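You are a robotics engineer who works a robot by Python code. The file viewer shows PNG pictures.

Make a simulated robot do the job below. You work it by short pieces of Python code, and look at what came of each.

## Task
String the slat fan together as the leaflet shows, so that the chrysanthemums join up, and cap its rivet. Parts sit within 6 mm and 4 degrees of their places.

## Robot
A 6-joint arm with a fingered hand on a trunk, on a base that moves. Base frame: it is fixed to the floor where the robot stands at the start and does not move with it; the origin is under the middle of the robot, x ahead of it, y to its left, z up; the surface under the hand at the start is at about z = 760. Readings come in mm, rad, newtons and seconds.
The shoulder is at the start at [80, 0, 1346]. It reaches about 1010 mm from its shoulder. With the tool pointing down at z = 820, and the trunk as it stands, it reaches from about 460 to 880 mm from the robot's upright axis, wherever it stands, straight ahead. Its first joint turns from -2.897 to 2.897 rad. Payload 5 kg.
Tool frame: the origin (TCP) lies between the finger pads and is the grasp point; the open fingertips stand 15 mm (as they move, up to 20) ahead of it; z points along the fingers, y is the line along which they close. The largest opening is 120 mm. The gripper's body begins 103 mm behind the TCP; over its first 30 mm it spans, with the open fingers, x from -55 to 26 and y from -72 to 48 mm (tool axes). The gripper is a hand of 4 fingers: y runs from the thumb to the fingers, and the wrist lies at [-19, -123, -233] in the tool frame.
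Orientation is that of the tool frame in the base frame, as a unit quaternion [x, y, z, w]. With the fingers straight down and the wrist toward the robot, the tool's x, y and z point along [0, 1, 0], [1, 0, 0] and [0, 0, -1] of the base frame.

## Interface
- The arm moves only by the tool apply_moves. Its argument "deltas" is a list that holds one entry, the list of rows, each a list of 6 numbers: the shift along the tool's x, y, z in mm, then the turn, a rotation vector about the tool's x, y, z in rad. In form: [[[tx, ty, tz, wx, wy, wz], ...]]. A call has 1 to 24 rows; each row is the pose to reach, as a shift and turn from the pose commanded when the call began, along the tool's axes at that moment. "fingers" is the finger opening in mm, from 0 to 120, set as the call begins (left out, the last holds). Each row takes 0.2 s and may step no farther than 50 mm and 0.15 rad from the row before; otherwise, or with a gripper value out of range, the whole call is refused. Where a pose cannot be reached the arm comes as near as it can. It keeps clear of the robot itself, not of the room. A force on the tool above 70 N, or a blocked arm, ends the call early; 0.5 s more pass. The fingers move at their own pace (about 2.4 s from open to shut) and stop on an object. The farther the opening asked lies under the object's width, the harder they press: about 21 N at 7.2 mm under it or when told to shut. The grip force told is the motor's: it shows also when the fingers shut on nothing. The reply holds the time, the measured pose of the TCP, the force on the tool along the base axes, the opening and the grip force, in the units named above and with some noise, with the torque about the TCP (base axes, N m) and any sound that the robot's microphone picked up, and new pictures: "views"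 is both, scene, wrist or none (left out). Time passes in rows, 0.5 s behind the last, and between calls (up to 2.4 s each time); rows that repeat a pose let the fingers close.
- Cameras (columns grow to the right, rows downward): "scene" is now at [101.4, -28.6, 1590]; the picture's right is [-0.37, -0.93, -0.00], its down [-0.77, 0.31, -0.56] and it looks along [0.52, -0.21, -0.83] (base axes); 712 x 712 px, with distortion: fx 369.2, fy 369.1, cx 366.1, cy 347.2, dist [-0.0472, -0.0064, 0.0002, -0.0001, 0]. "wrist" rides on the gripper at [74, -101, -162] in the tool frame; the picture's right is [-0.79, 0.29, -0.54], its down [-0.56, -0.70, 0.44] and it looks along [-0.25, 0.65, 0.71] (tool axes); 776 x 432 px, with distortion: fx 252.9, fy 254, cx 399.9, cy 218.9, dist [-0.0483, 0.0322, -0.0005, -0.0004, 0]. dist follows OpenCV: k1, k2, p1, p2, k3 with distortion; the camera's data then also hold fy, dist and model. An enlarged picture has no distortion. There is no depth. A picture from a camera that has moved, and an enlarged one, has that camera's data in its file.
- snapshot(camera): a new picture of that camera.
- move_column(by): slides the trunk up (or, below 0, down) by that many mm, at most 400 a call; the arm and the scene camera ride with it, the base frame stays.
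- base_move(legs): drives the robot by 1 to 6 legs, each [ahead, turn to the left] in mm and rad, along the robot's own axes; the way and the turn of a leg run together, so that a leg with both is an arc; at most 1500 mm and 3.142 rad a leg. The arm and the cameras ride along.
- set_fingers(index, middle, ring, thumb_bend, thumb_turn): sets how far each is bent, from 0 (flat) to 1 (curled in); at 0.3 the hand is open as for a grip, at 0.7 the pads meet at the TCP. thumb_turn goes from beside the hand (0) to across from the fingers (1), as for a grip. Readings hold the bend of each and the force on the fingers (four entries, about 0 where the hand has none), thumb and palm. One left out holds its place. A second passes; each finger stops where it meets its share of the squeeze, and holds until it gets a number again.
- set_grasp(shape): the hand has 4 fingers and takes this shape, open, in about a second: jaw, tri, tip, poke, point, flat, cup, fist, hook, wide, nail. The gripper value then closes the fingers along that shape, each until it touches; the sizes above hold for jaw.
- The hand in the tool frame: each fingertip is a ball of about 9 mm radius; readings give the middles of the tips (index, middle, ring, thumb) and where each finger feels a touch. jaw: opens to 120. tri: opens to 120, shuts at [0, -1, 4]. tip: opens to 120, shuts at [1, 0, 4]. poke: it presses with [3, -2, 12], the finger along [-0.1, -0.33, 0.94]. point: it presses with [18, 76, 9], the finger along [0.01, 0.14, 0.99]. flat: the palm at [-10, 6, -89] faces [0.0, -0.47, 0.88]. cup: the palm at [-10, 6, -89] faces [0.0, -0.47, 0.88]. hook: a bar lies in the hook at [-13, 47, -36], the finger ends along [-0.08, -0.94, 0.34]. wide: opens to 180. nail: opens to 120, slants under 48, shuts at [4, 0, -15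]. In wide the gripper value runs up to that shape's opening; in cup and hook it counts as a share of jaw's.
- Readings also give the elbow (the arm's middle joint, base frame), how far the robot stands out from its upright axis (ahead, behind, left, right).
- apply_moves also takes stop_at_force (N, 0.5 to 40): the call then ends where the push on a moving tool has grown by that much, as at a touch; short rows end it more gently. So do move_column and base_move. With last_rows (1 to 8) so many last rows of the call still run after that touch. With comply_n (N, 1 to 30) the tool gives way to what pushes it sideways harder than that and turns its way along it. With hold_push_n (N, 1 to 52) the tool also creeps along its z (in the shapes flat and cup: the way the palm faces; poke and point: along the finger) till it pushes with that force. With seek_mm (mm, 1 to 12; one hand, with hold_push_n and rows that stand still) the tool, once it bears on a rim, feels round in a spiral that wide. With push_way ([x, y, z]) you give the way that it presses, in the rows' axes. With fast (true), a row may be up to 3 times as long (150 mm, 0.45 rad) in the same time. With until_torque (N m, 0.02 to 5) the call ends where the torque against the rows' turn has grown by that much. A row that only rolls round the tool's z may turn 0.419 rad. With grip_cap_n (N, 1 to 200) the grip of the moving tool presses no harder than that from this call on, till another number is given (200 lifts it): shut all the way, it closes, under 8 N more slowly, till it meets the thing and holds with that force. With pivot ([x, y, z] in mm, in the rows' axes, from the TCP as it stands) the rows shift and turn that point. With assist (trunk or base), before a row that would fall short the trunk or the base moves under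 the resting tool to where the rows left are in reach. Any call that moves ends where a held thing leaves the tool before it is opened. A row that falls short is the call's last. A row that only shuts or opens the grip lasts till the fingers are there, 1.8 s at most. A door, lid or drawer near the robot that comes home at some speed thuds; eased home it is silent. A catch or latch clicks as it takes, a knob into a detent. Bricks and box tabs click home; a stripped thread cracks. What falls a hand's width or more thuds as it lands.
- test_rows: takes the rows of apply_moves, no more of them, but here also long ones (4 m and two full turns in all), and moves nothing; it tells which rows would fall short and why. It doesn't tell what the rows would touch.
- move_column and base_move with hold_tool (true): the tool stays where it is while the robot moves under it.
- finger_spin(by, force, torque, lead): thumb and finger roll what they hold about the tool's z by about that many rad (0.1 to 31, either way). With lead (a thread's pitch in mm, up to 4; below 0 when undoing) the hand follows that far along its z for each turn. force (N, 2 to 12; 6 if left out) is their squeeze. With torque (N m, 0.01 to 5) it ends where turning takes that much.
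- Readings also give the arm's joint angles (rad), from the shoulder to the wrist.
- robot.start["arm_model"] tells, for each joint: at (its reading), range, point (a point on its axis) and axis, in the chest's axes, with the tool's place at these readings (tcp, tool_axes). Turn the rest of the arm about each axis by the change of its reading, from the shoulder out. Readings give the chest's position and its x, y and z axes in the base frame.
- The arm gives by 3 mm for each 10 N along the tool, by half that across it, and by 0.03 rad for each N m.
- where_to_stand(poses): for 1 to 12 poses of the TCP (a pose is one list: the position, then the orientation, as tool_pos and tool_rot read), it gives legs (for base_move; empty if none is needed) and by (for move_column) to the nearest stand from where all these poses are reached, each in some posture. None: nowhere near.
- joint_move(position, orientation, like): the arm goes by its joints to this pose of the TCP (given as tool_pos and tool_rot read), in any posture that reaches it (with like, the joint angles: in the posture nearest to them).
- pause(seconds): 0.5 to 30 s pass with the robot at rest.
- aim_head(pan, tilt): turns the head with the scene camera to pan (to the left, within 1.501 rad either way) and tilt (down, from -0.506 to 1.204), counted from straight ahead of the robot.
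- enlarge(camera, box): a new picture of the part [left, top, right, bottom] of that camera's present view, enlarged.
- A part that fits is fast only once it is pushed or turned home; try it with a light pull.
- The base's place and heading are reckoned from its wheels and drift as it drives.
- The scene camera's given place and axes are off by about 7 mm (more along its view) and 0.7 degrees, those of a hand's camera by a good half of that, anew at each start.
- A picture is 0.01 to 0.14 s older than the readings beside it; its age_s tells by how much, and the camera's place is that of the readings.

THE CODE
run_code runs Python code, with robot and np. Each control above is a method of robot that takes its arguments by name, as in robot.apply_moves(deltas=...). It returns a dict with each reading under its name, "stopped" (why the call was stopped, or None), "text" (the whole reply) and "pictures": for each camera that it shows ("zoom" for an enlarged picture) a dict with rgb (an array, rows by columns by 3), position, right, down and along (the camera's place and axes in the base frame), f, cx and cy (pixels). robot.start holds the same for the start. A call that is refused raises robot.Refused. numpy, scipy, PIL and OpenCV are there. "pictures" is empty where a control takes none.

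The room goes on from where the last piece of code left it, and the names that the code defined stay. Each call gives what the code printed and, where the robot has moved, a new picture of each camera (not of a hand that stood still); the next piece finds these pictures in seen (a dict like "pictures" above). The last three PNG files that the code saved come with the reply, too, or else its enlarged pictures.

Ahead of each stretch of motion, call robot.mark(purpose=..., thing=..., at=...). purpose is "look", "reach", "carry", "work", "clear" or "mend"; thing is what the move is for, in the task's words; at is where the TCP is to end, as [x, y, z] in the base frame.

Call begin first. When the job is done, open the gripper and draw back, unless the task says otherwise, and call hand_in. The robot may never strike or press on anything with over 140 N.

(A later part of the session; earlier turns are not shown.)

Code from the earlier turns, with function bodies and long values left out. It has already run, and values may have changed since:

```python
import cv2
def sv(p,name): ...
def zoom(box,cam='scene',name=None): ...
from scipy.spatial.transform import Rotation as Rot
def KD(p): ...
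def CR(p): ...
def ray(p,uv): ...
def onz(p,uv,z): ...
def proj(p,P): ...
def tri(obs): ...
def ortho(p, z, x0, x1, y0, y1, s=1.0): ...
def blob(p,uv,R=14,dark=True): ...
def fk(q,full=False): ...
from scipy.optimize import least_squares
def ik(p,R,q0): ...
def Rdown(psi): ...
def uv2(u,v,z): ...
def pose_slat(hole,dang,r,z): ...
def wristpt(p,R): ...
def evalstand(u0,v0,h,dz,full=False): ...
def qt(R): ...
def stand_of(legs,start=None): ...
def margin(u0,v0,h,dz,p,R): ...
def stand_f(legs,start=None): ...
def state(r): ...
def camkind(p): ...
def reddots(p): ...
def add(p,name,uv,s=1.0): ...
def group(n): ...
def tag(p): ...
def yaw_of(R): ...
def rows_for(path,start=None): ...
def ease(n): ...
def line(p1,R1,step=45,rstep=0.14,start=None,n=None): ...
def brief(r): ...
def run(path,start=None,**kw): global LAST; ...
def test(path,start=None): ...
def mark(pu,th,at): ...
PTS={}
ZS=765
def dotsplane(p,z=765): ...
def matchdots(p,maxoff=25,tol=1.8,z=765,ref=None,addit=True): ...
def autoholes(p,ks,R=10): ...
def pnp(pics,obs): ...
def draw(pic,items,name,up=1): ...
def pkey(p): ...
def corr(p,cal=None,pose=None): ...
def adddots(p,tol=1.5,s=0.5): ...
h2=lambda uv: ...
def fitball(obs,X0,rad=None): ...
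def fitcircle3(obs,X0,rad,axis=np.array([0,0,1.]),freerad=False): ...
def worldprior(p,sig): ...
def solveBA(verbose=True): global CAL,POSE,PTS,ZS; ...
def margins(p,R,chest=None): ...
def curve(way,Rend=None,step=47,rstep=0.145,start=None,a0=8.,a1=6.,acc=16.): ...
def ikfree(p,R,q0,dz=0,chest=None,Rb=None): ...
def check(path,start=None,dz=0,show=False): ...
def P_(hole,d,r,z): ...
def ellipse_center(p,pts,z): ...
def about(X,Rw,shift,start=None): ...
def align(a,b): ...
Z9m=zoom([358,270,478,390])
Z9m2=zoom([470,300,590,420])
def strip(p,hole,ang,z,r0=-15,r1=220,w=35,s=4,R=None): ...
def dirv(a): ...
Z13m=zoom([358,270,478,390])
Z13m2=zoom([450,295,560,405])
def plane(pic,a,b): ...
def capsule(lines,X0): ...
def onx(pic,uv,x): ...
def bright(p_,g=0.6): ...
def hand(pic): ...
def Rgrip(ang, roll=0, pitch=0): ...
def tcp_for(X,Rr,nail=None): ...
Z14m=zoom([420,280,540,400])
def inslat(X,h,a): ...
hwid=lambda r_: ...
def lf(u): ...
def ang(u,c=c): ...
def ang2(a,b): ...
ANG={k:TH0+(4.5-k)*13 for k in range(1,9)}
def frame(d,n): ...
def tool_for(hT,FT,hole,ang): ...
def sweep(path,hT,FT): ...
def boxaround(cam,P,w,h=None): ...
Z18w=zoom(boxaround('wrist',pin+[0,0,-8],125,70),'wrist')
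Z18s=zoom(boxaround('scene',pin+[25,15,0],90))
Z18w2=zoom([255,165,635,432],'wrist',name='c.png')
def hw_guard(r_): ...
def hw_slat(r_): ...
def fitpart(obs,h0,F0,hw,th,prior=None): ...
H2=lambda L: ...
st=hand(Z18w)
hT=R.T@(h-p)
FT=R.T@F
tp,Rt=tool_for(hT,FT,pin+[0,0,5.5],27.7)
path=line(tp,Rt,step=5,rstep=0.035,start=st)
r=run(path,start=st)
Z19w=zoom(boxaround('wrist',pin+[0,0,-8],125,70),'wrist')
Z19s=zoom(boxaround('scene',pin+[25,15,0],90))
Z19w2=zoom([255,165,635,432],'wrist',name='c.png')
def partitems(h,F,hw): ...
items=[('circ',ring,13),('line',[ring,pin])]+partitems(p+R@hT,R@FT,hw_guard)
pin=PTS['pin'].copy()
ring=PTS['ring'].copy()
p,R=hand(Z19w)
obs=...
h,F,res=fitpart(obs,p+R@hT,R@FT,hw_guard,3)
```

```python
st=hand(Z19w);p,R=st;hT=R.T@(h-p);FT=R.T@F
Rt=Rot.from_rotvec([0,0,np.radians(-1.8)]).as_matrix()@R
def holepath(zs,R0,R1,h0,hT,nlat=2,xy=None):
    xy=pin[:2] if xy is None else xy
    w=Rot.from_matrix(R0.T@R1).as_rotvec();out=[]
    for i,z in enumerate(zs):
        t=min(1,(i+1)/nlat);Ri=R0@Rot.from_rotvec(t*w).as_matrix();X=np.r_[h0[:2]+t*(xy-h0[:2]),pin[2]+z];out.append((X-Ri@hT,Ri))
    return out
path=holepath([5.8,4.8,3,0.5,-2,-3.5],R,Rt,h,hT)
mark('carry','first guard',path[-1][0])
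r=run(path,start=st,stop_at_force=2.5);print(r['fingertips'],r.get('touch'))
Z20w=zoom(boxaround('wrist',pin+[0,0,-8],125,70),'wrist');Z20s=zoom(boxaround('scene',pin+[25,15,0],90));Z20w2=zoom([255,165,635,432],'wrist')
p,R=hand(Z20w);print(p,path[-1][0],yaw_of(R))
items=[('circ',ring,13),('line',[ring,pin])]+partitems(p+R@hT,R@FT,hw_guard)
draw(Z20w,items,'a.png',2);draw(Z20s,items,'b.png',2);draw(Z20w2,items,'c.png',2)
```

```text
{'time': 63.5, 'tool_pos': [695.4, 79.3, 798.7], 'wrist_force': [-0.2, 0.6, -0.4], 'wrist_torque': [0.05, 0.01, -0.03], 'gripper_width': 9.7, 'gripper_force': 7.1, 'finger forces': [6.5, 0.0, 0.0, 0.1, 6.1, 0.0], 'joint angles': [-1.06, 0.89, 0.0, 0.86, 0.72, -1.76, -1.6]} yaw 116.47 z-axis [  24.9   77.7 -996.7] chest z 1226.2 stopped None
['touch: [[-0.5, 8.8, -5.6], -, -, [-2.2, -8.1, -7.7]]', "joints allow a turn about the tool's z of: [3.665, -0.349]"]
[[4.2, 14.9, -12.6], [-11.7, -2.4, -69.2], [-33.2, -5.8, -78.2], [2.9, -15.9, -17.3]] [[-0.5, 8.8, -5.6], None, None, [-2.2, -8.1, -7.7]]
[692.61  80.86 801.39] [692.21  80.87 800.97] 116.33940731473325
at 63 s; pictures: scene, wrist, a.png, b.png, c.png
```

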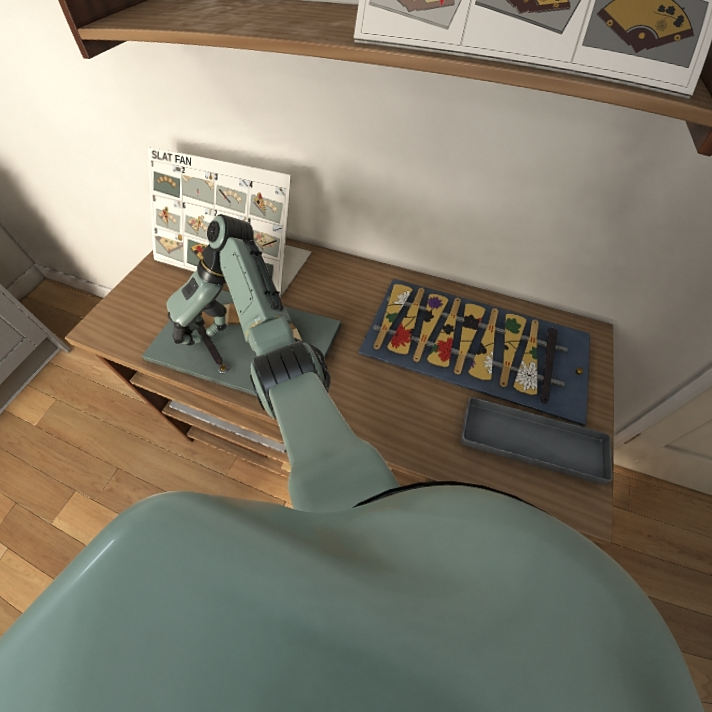

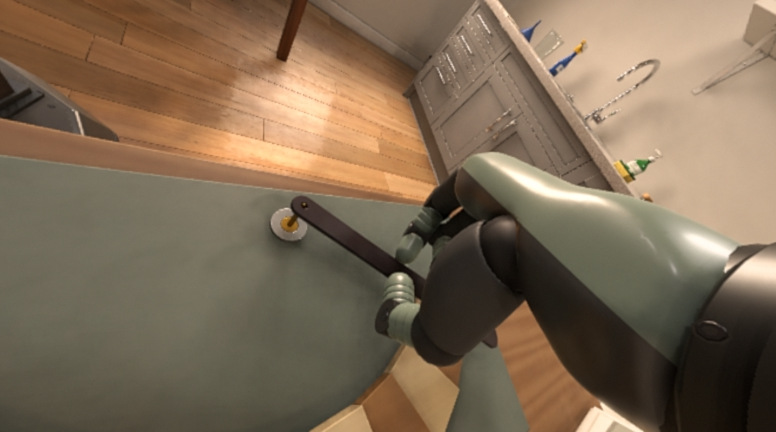

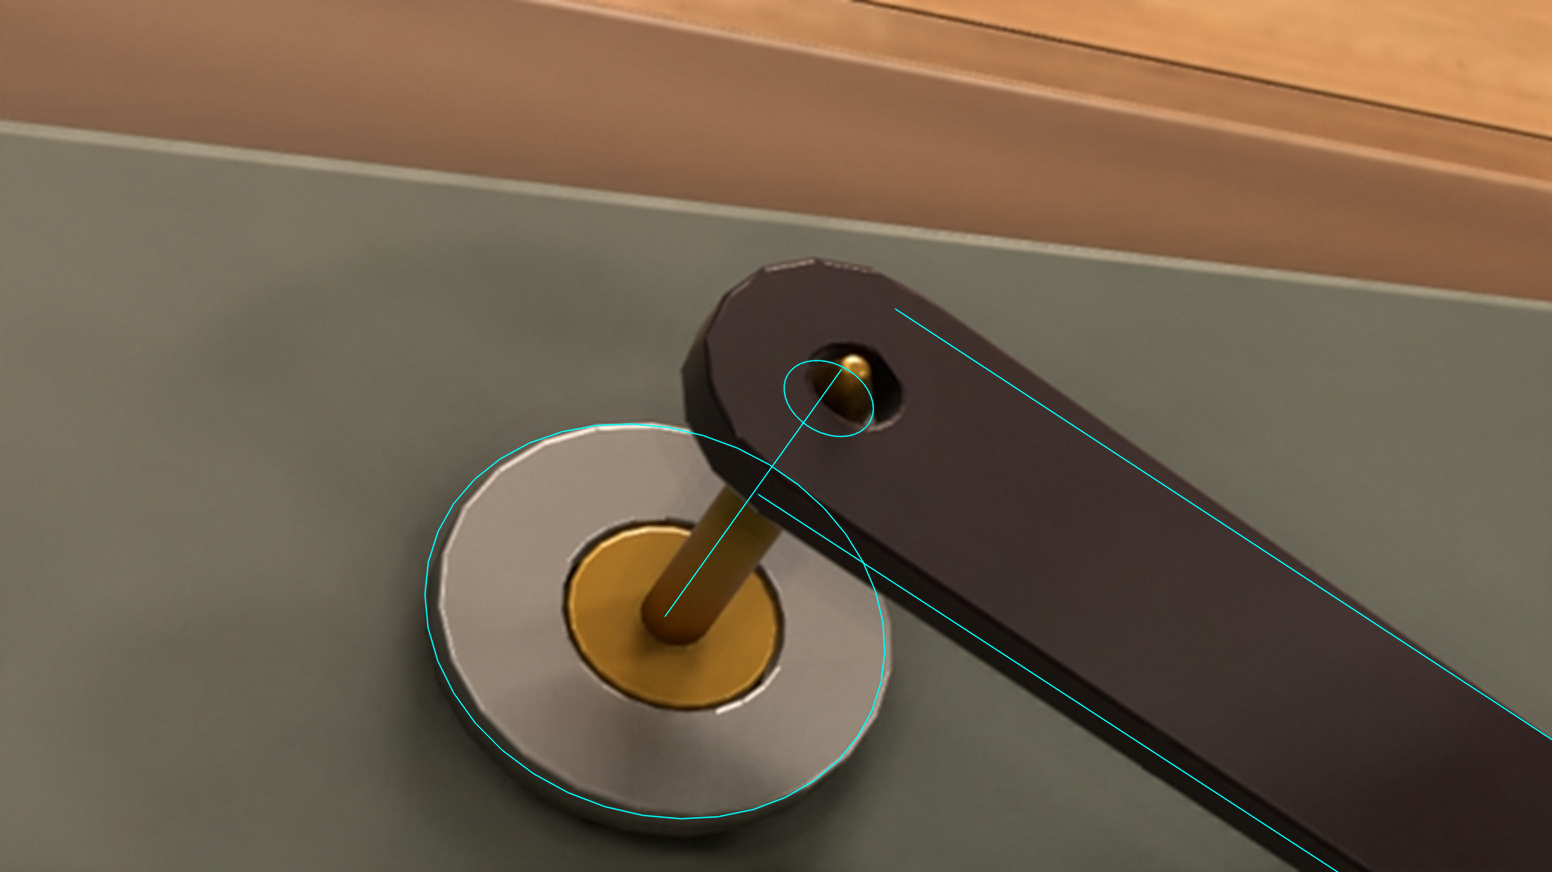

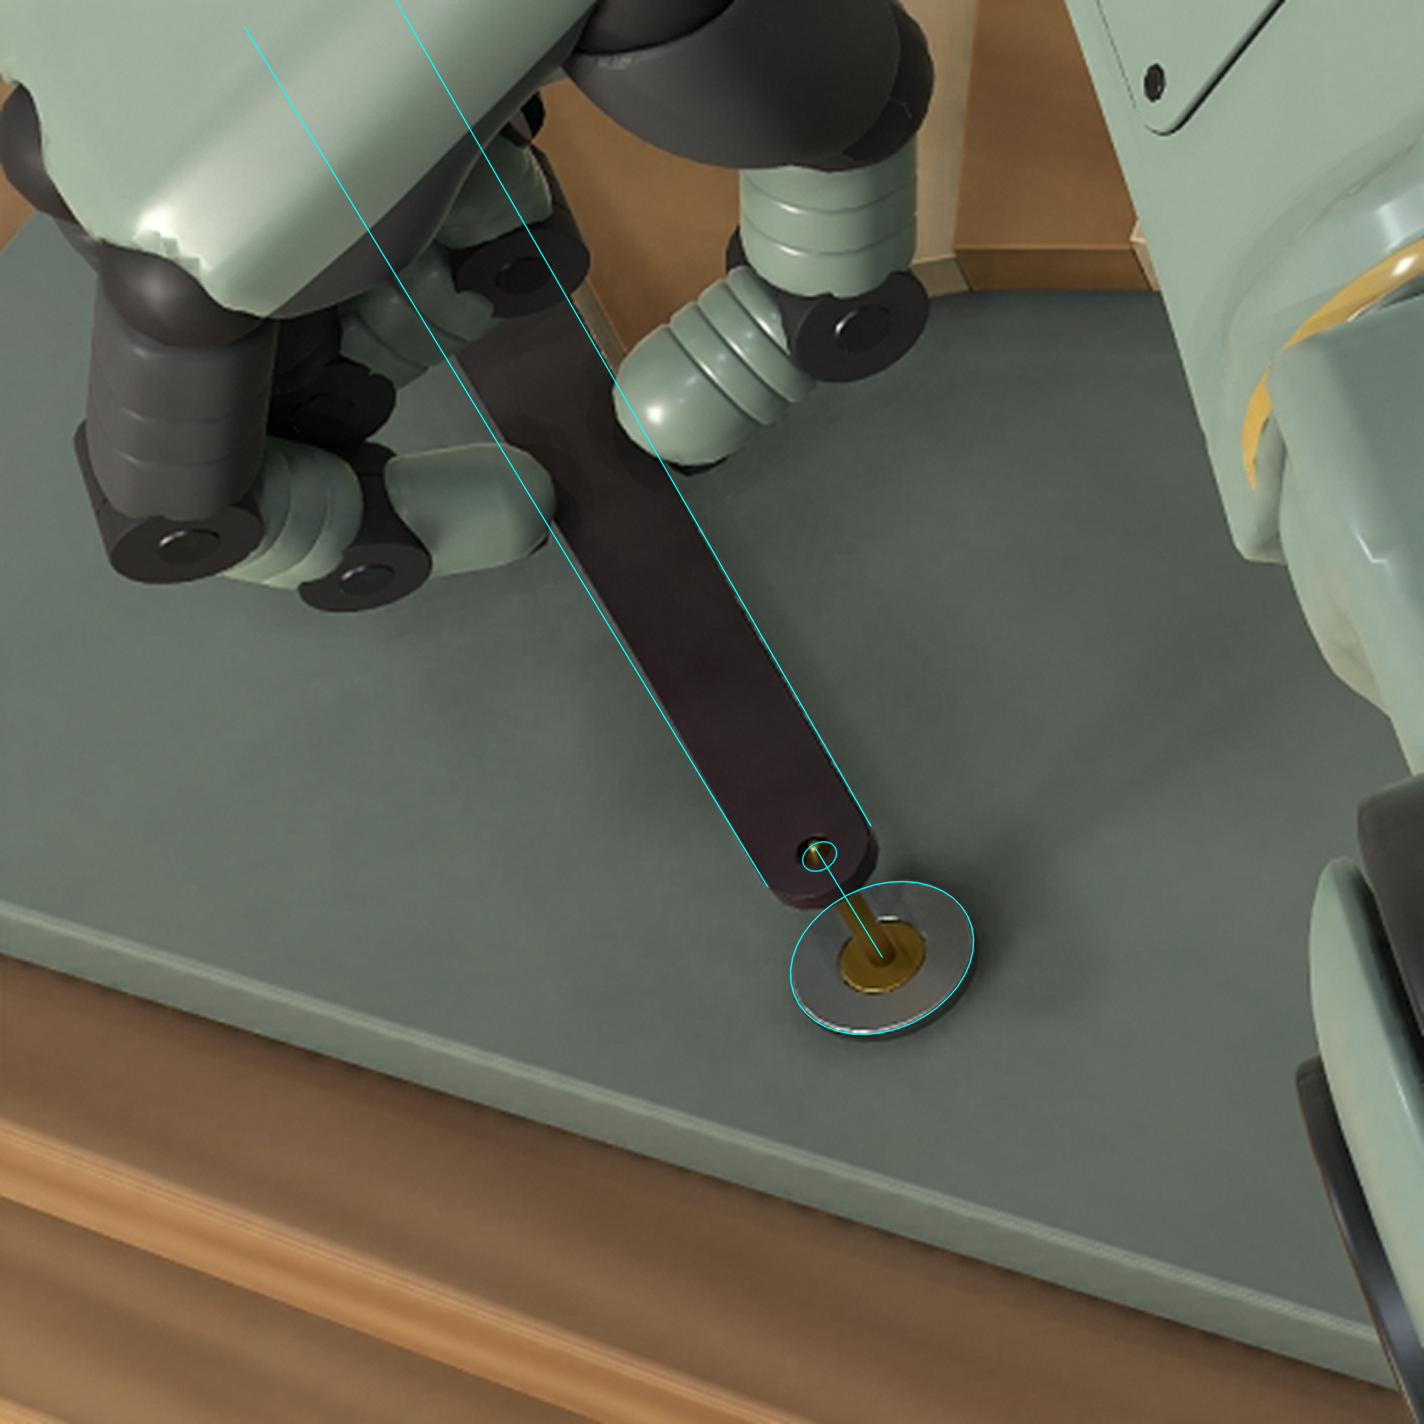

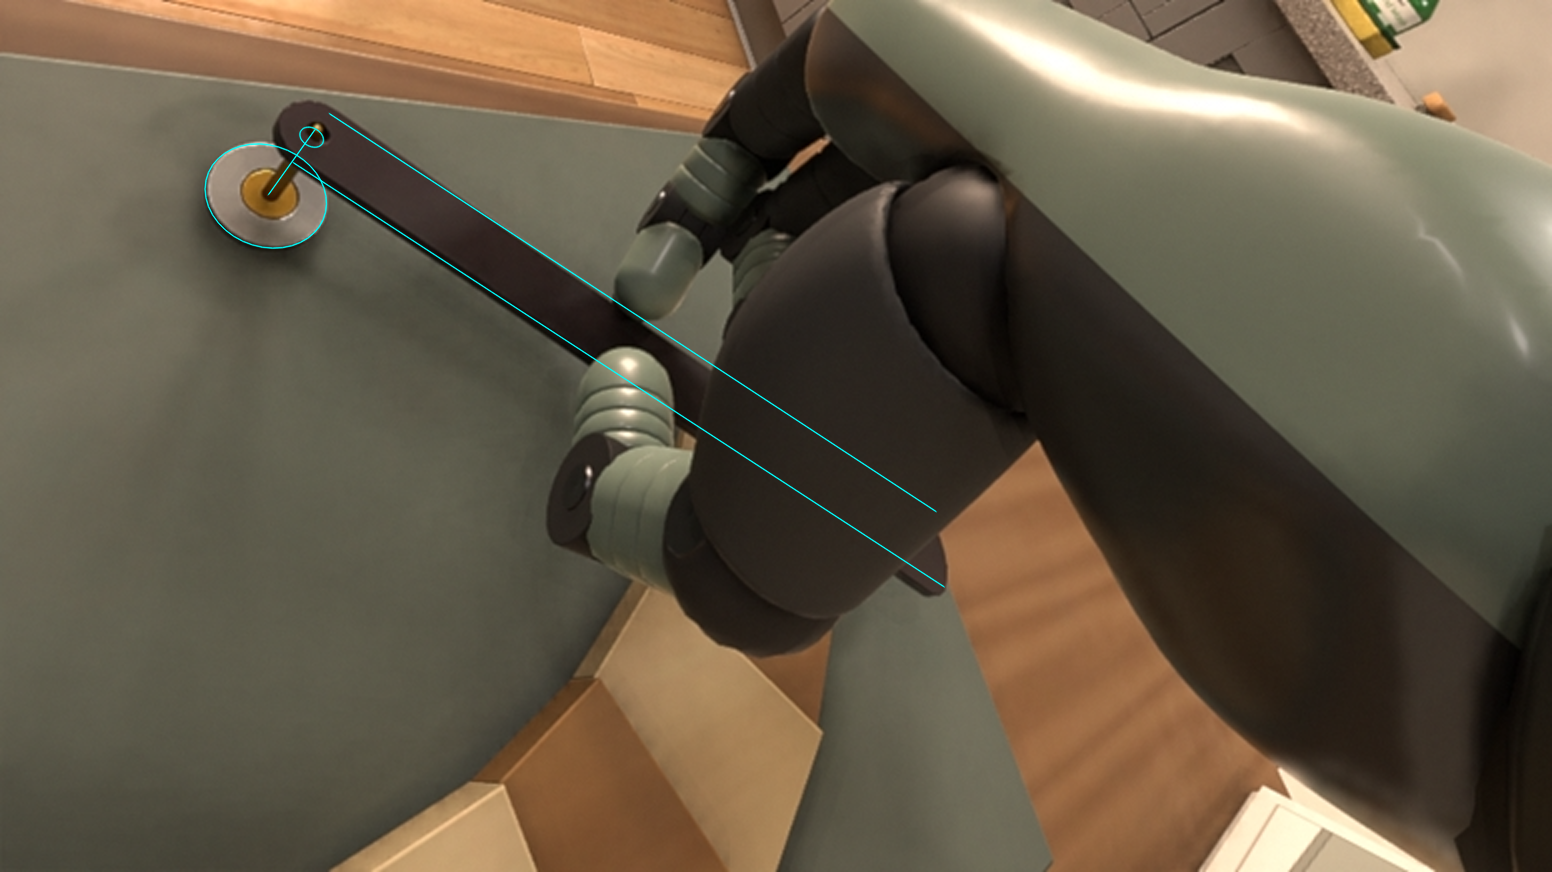

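```python
add(Z20w,'pin',h2((853.5,367)),0.7);add(Z20w,'ring',h2((674,615)),0.7);add(Z20s,'ring',h2((882,956.5)),0.7)
for n,uv in {'o2':(822,734),'i3':(599,679),'i4':(503,785),'bA':(1052,861)}.items(): add(Z20w2,n,h2(uv),1.5)
sd=solveBA(0);pin=PTS['pin'].copy();ring=PTS['ring'].copy();p,R=hand(Z20w)
obs=[(Z20w,(0,0,0),H2([(856,386)])),(Z20s,(0,0,0),H2([(816,853)])),(Z20w,'L',H2([(930,305),(1250,529),(1550,737)])),(Z20w,'Rb',H2([(780,526),(1040,697),(1298,870)])),
 (Z20s,'L',H2([(770,885),(660,700),(555,522),(455,358)])),(Z20s,'R',H2([(868,825),(770,650),(672,475),(572,297)])),(Z20w2,'Rb',H2([(897,576),(928,596)]))]
h,F,res=fitpart(obs,p+R@hT,R@FT,hw_guard,3);print(res)
print(R.T@(h-p),R.T@F,'radial,lateral',(h-pin)@dirv(28),(h-pin)@dirv(118))
print('pinch in guard frame',F.T@(p+R@np.array([0,0,0.])-h), 'pinch ang',np.degrees(np.arctan2(*(p+R@np.array([0,0.3,0.])-pin)[1::-1])))
```

```text
hole-pin [ 0.45  0.52 -1.63] ang 27.76 pitch(far end up) -1.82 roll(left up) -6.72 rms 0.78 sd [0.13 0.18 0.29 1.22 0.53 0.34]
[ 0.33 -0.24 -0.21  0.06  1.62  0.27  1.24 -0.21 -0.72 -1.89  0.29  1.17 -1.37 -1.08 -1.1  -0.15  0.28  0.32  0.41  0.59 -0.16  0.21 -0.54  0.12 -0.03]
[ 88.17  -3.17 -10.03] [[-1.    0.04 -0.08]
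 [ 0.02  0.98  0.18]
 [ 0.09  0.17 -0.98]] radial,lateral 0.6426797104210886 0.24767465751913006
pinch in guard frame [88.76  1.51 -1.94] pinch ang 28.933486019531998
at 63 s; pictures: none, as the robot has not moved
```

```python
st=hand(Z20w);p,R=st;hT=R.T@(h-p);FT=R.T@F
Rt=Rot.from_rotvec(-np.radians(1.5)*dirv(27.8+90)).as_matrix()@R;print((Rt@FT)[:,0])
zf=ring[2]+3-pin[2]
path=holepath([-3,-6,-10.5,-15,-19.5,zf+4,zf+2,zf+0.7,zf-0.3],R,Rt,h,hT,xy=pin[:2]-0.15*dirv(28)[:2])
mark('carry','first guard',path[-1][0])
r=run(path,start=st,stop_at_force=2.5);print(r['fingertips'],r.get('touch'))
Z21w=zoom(boxaround('wrist',pin+[0,0,-15],125,70),'wrist');Z21s=zoom(boxaround('scene',pin+[45,25,-15],110));Z21w2=zoom([255,165,635,432],'wrist')
p,R=hand(Z21w);print(p,path[-1][0],yaw_of(R))
def nominal(k,dang=0):
    top=ring[2]+(3 if k==0 else 3+2.1*k if k<9 else 3+2.1*8+3)
    return np.r_[ring[:2],top],frame(dirv(ANG[k]+dang),np.array([0,0,1.]))
items=[('circ',ring,13),('line',[ring,pin])]+partitems(*nominal(0),hw_guard)
draw(Z21w,items,'a.png',1);draw(Z21s,items,'b.png',2);draw(Z21w2,items,'c.png',2)
```

```text
[ 0.88  0.47 -0.01]
{'time': 66.0, 'tool_pos': [693.9, 80.5, 779.0], 'wrist_force': [0.6, 0.3, 0.9], 'wrist_torque': [-0.01, 0.06, 0.02], 'gripper_width': 9.7, 'gripper_force': 6.5, 'finger forces': [6.7, 0.1, 0.0, 0.0, 6.0, 0.0], 'joint angles': [-1.06, 0.86, 0.0, 0.86, 0.72, -1.72, -1.64]} yaw 116.31 z-axis [  47.6   95.1 -994.3] chest z 1226.2 stopped stopped in row 9: the force on the tool changed by as much as was asked; the commanded pose now lies on the row's line, as far along as the tool got
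['touch: [[0.4, 7.9, -6.9], -, -, [-2.0, -9.3, -6.8]]', "joints allow a turn about the tool's z of: [3.665, -0.349]", "stopped in row 9: the force on the tool changed by as much as was asked; the commanded pose now lies on the row's line, as far along as the tool got"]
[[4.2, 14.9, -12.6], [-11.7, -2.4, -69.2], [-33.2, -5.8, -78.2], [2.9, -15.9, -17.3]] [[0.4, 7.9, -6.9], None, None, [-2.0, -9.3, -6.8]]
[692.21  81.34 780.23] [691.86  79.98 778.04] 116.44933528900894
at 66 s; pictures: scene, wrist, a.png, b.png, c.png
```

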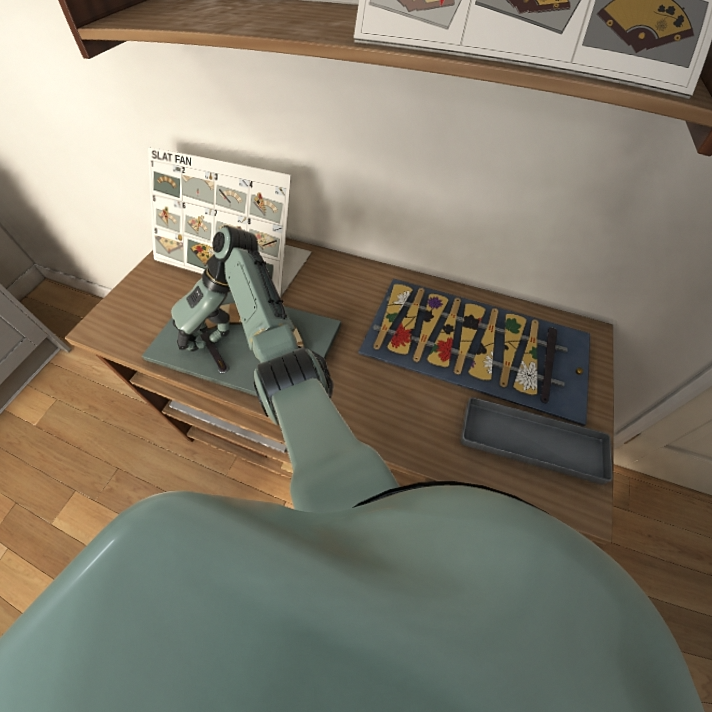

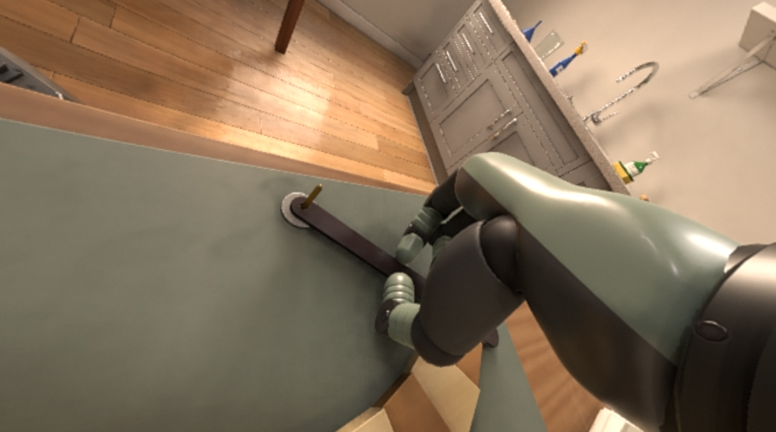

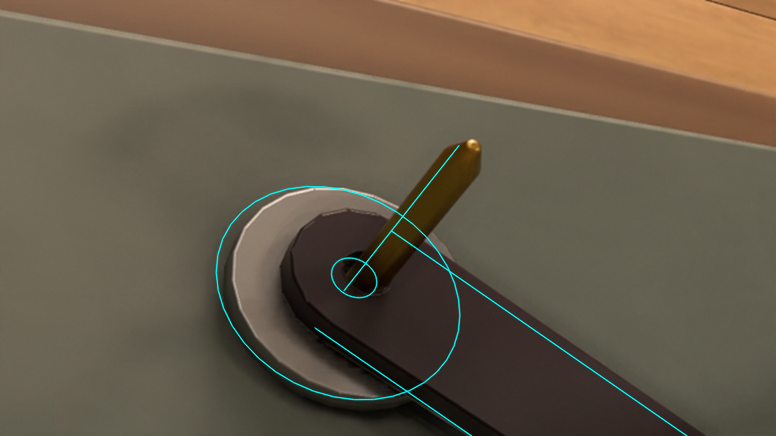

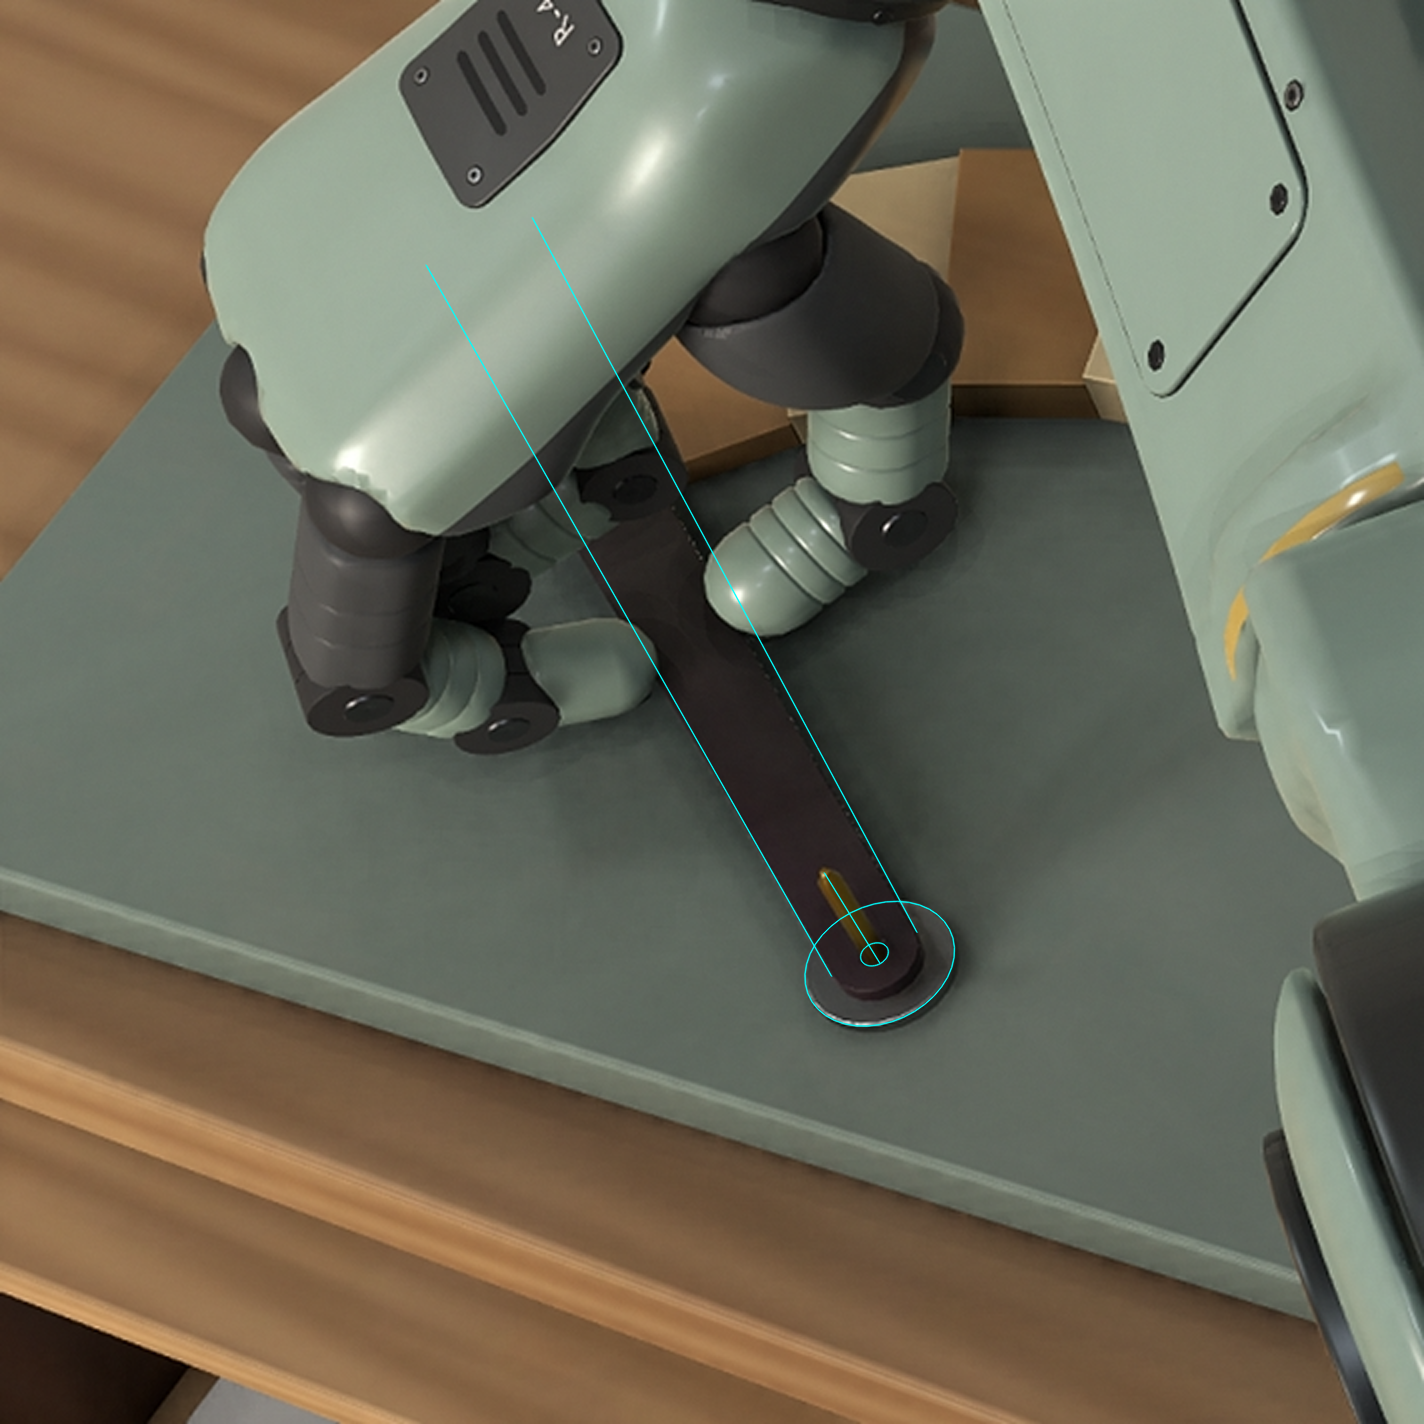

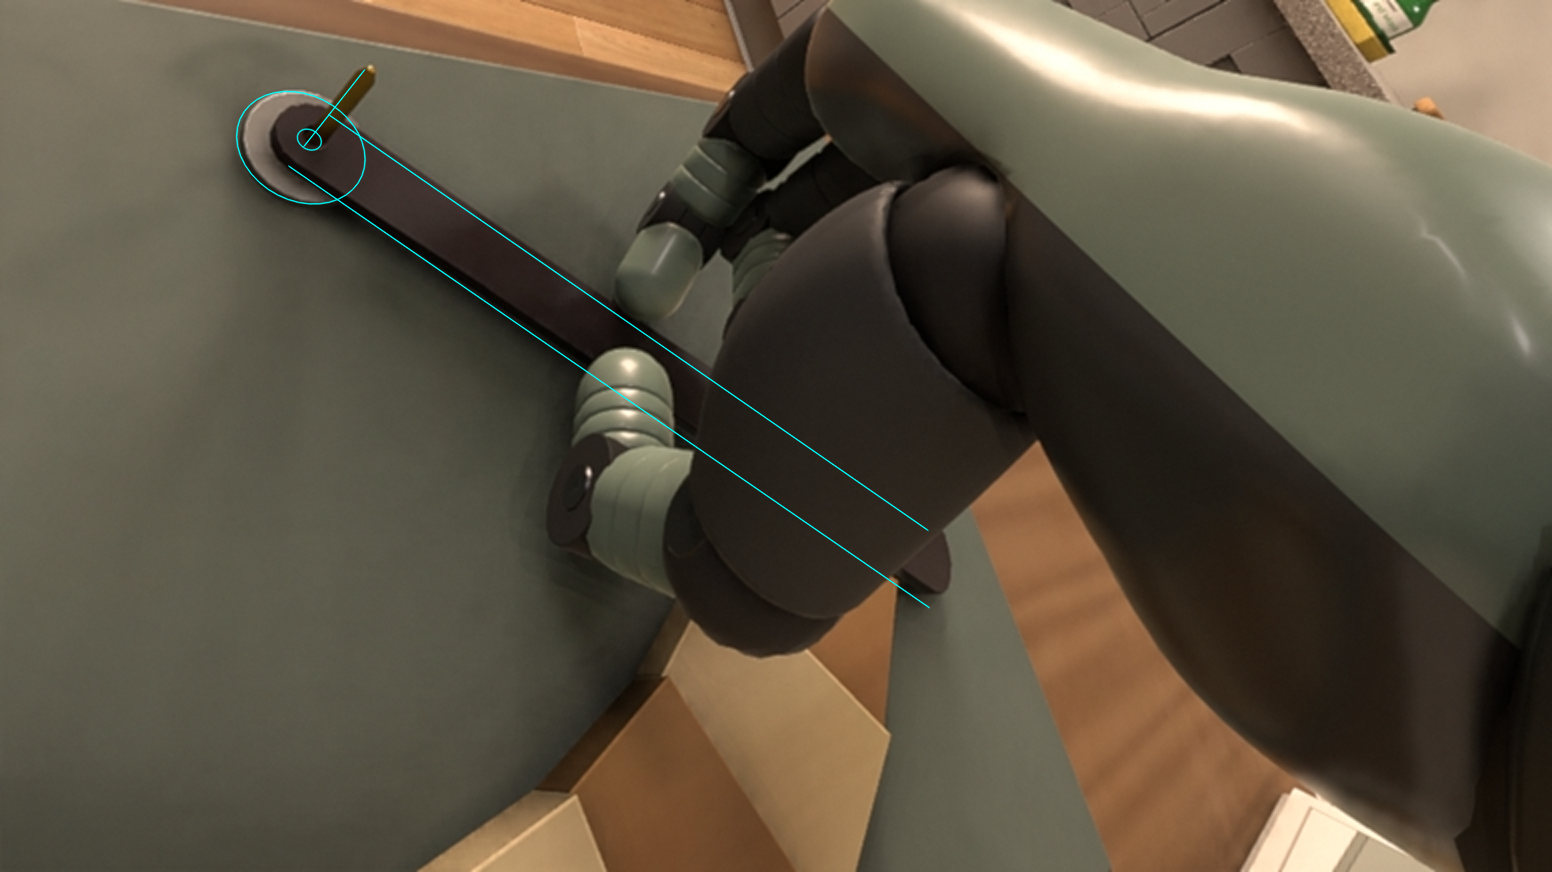

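```python
def measure_slat(pic,h0,a0,z=None,hw=hw_slat,verbose=False):
    z=ZS if z is None else z;h=np.array([h0[0],h0[1],z]);a=a0
    for it in range(3):
        im,rs,ws=strip(pic,h,a,z,r0=-15,r1=215,w=34,s=5);g=cv2.GaussianBlur(im.astype(np.float32),(0,0),1.0);y=g[...,0]-g[...,2]
        P=[]
        for j in range(0,len(rs),5):
            r_=rs[j]
            if r_<2 or r_>195: continue
            for sg in (1,-1):
                c=sg*hw(r_);idx=np.nonzero(np.abs(ws-c)<(4 if it==0 else 1.5))[0];col=y[idx,j]
                ins,out=(col[-3:].mean(),col[:3].mean()) if sg>0 else (col[:3].mean(),col[-3:].mean())
                if ins-out<45 or out>15: continue
                t=(col>(ins+out)/2).sum();e=ws[idx[-1]]+(t-0.5)/5 if sg>0 else ws[idx[0]]-(t-0.5)/5
                P.append((r_,e-c,sg))
        P=np.array(P);s=least_squares(lambda x:P[:,1]-x[0]-x[1]*P[:,0]/100-x[2]*P[:,2],[0,0,0],loss='soft_l1',f_scale=0.2)
        h=h+s.x[0]*dirv(a+90);a+=np.degrees(s.x[1]/100)
    return h,a,s.x[2],len(P)
SL={}
for k,pics in {5:[Z9m,Z13m],2:[Z9m,Z13m],8:[Z9m,Z13m],3:[Z9m,Z14m],1:[Z14m],7:[Z14m],4:[Z14m,Z9m2],6:[Z9m2,Z13m2]}.items():
    out=[measure_slat(pp,PTS['h%d'%k],-28.6+(180 if k in (2,3,6,7) else 0)) for pp in pics]
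    SL[k]=(np.mean([o[0] for o in out],0),np.mean([o[1] for o in out]));print(k,[(o[0]-PTS['h%d'%k],round(o[1],2),round(o[2],2),o[3]) for o in out])
order=[5,2,8,3,1,7,4,6]
def gaps(k,r_):
    h,a=SL[k];X=h+r_*dirv(a);out={}
    for j in SL:
        if abs(order.index(j)-order.index(k))==1:
            q=inslat(X,*SL[j]);side='index' if inslat(SL[j][0]+100*dirv(SL[j][1]),h,a)[1]>0 else 'thumb'
            out[side]=(j,round(abs(q[1])-hw_slat(q[0])-hw_slat(r_),1))
    return out
for k in range(1,9): print(k,gaps(k,113))
```

```text
5 [(array([-0.05, -0.1 , -0.  ]), np.float64(-28.74), np.float64(0.06), 288), (array([-0.06, -0.12, -0.  ]), np.float64(-28.74), np.float64(0.06), 288)]
2 [(array([-0.04, -0.07, -0.  ]), np.float64(151.28), np.float64(0.05), 334), (array([-0.04, -0.07, -0.  ]), np.float64(151.28), np.float64(0.05), 337)]
8 [(array([-0.01, -0.02,  0.  ]), np.float64(-28.74), np.float64(0.03), 338), (array([-0.01, -0.02,  0.  ]), np.float64(-28.72), np.float64(0.03), 338)]
3 [(array([-0.  , -0.01, -0.  ]), np.float64(151.27), np.float64(0.03), 326), (array([-0.06, -0.11, -0.  ]), np.float64(151.25), np.float64(0.05), 326)]
1 [(array([-0.01, -0.01,  0.  ]), np.float64(-28.75), np.float64(0.07), 341)]
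7 [(array([-0.04, -0.07, -0.  ]), np.float64(151.31), np.float64(0.06), 274)]
4 [(array([0.03, 0.05, 0.  ]), np.float64(-28.75), np.float64(0.11), 329), (array([0.01, 0.01, 0.  ]), np.float64(-28.74), np.float64(0.1), 331)]
6 [(array([0.04, 0.08, 0.  ]), np.float64(151.33), np.float64(0.12), 247), (array([0.04, 0.07, 0.  ]), np.float64(151.34), np.float64(0.14), 246)]
1 {'index': (3, np.float64(18.9)), 'thumb': (7, np.float64(20.4))}
2 {'thumb': (5, np.float64(19.3)), 'index': (8, np.float64(19.4))}
3 {'thumb': (8, np.float64(19.4)), 'index': (1, np.float64(18.9))}
4 {'index': (7, np.float64(25.2)), 'thumb': (6, np.float64(19.3))}
5 {'thumb': (2, np.float64(19.3))}
6 {'thumb': (4, np.float64(19.3))}
7 {'thumb': (1, np.float64(20.4)), 'index': (4, np.float64(25.2))}
8 {'index': (2, np.float64(19.4)), 'thumb': (3, np.float64(19.4))}
at 66 s; pictures: none, as the robot has not moved
```

```python
add(Z21w,'pin',(473,145.5),0.7)
NAILC=np.array([-1.0,-0.6,0.1])   # middle between the two nails' contact corners, hand frame
RC=117.
def grip_pose(k,dz,roll=-2,rc=RC):
    h,a=SL[k];Rg=Rgrip(a,roll);return tcp_for(np.r_[(h+rc*dirv(a))[:2],ZS+dz],Rg,NAILC),Rg
st=hand(Z21w);p,R=st
tp,Rg=grip_pose(1,7)
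hold=[(p,R),(p+[0,0,1.5],R),(p+[0,0,7],R)]
path=hold+curve([(p[0]-2,p[1]-8,p[2]+28,113),(668,-110,822,76),(648,-400,805,56),(tp[0],tp[1],tp[2],yaw_of(Rg))],Rend=Rg,start=hold[-1],a0=14)
check(path);print(tp)
mark('clear','first guard',hold[-1][0]+[0,0,25])
robot.apply_moves(deltas=[rows_for(path[:5],st)],fingers=29) if False else None
```

```text
21 rows; min margins [ 40.12   0.06 879.85] [ 0 16 12]
every row is in reach
[ 640.87 -539.77  780.04]
at 66 s; pictures: scene, wrist
```

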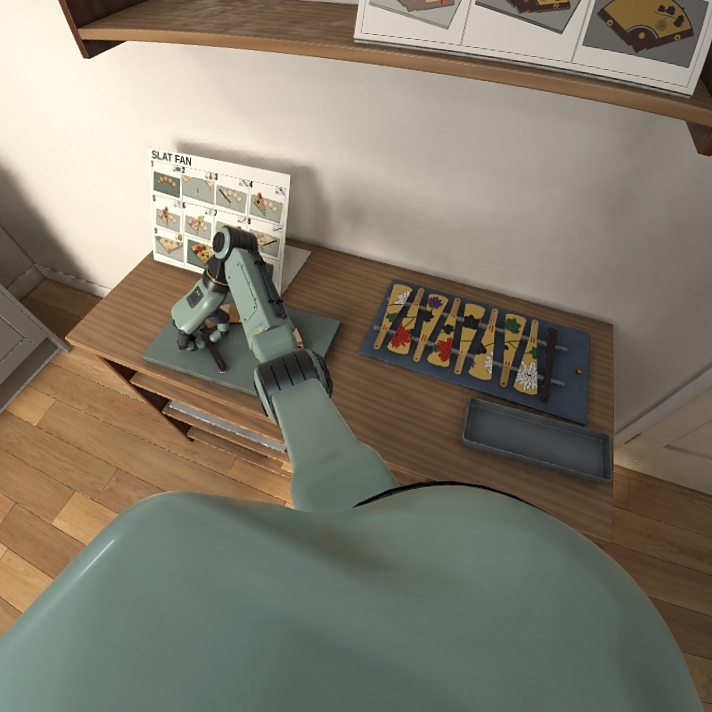

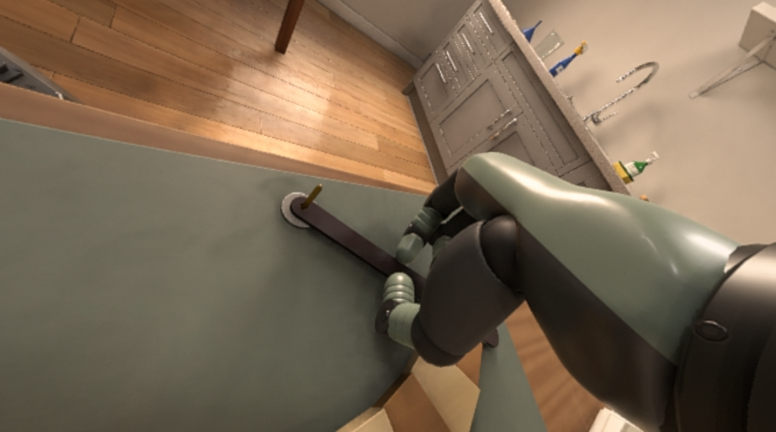

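```python
st=hand(Z21w);p,R=st
up=[(p,R),(p+[0,0,1],R),(p+[0,0,5],R),(p+[0,0,14],R),(p+[0,-3,24],R)]
mark('clear','first guard',up[-1][0])
r=run(up,start=st,fingers=29,grip_cap_n=5);print(r['fingertips'],r.get('touch'))
Z22w=zoom([255,165,635,432],'wrist');draw(Z22w,partitems(*nominal(0),hw_guard),'c.png',1)
st=hand(Z22w);p,R=st
path=curve([(668,-110,822,76),(648,-400,805,56),(tp[0],tp[1],tp[2],yaw_of(Rg))],Rend=Rg,start=st)
if max(r['finger forces'])<0.5:
    check(path);mark('reach','slat 1',tp);r=run(path,start=st);print(r['fingertips'],r.get('touch'))
    Z23w=zoom([365,225,455,320],'wrist',name='a.png');Z23s=zoom(boxaround('scene',tp,90),name='b.png');Z23w2=zoom([215,40,455,260],'wrist')
    Z23j=zoom([150,270,290,410])
```

```text
{'time': 68.4, 'tool_pos': [693.0, 76.2, 803.3], 'wrist_force': [0.8, 0.4, -0.5], 'wrist_torque': [0.0, -0.02, -0.01], 'gripper_width': 29.1, 'gripper_force': 0.1, 'finger forces': [0.1, 0.1, 0.0, 0.0, 0.0, 0.0], 'joint angles': [-1.05, 0.86, 0.0, 0.93, 0.73, -1.77, -1.6]} yaw 116.31 z-axis [  47.6   95.1 -994.3] chest z 1226.2 stopped None
["joints allow a turn about the tool's z of: [3.84, -0.349]"]
[[2.6, 23.4, -14.6], [-10.5, -4.8, -56.2], [-33.1, -8.1, -65.2], [2.5, -25.0, -15.6]] None
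18 rows; min margins [ 52.68   0.06 879.59] [ 0 14  9]
every row is in reach
{'time': 72.4, 'tool_pos': [641.7, -542.6, 780.4], 'wrist_force': [0.0, 0.6, 0.8], 'wrist_torque': [-0.03, 0.0, 0.03], 'gripper_width': 29.1, 'gripper_force': 0.1, 'finger forces': [0.0, 0.0, 0.0, 0.0, 0.0, 0.0], 'joint angles': [-0.06, 0.73, 0.0, 1.14, 0.65, -1.93, -1.54]} yaw 61.51 z-axis [ -18.1  -30.5 -999.4] chest z 1226.2 stopped None
["joints allow a turn about the tool's z of: [3.142, -0.175]"]
[[2.6, 23.4, -14.6], [-10.5, -4.8, -56.2], [-33.1, -8.1, -65.2], [2.5, -25.0, -15.6]] None
at 72 s; pictures: scene, wrist, c.png, a.png, b.png
```

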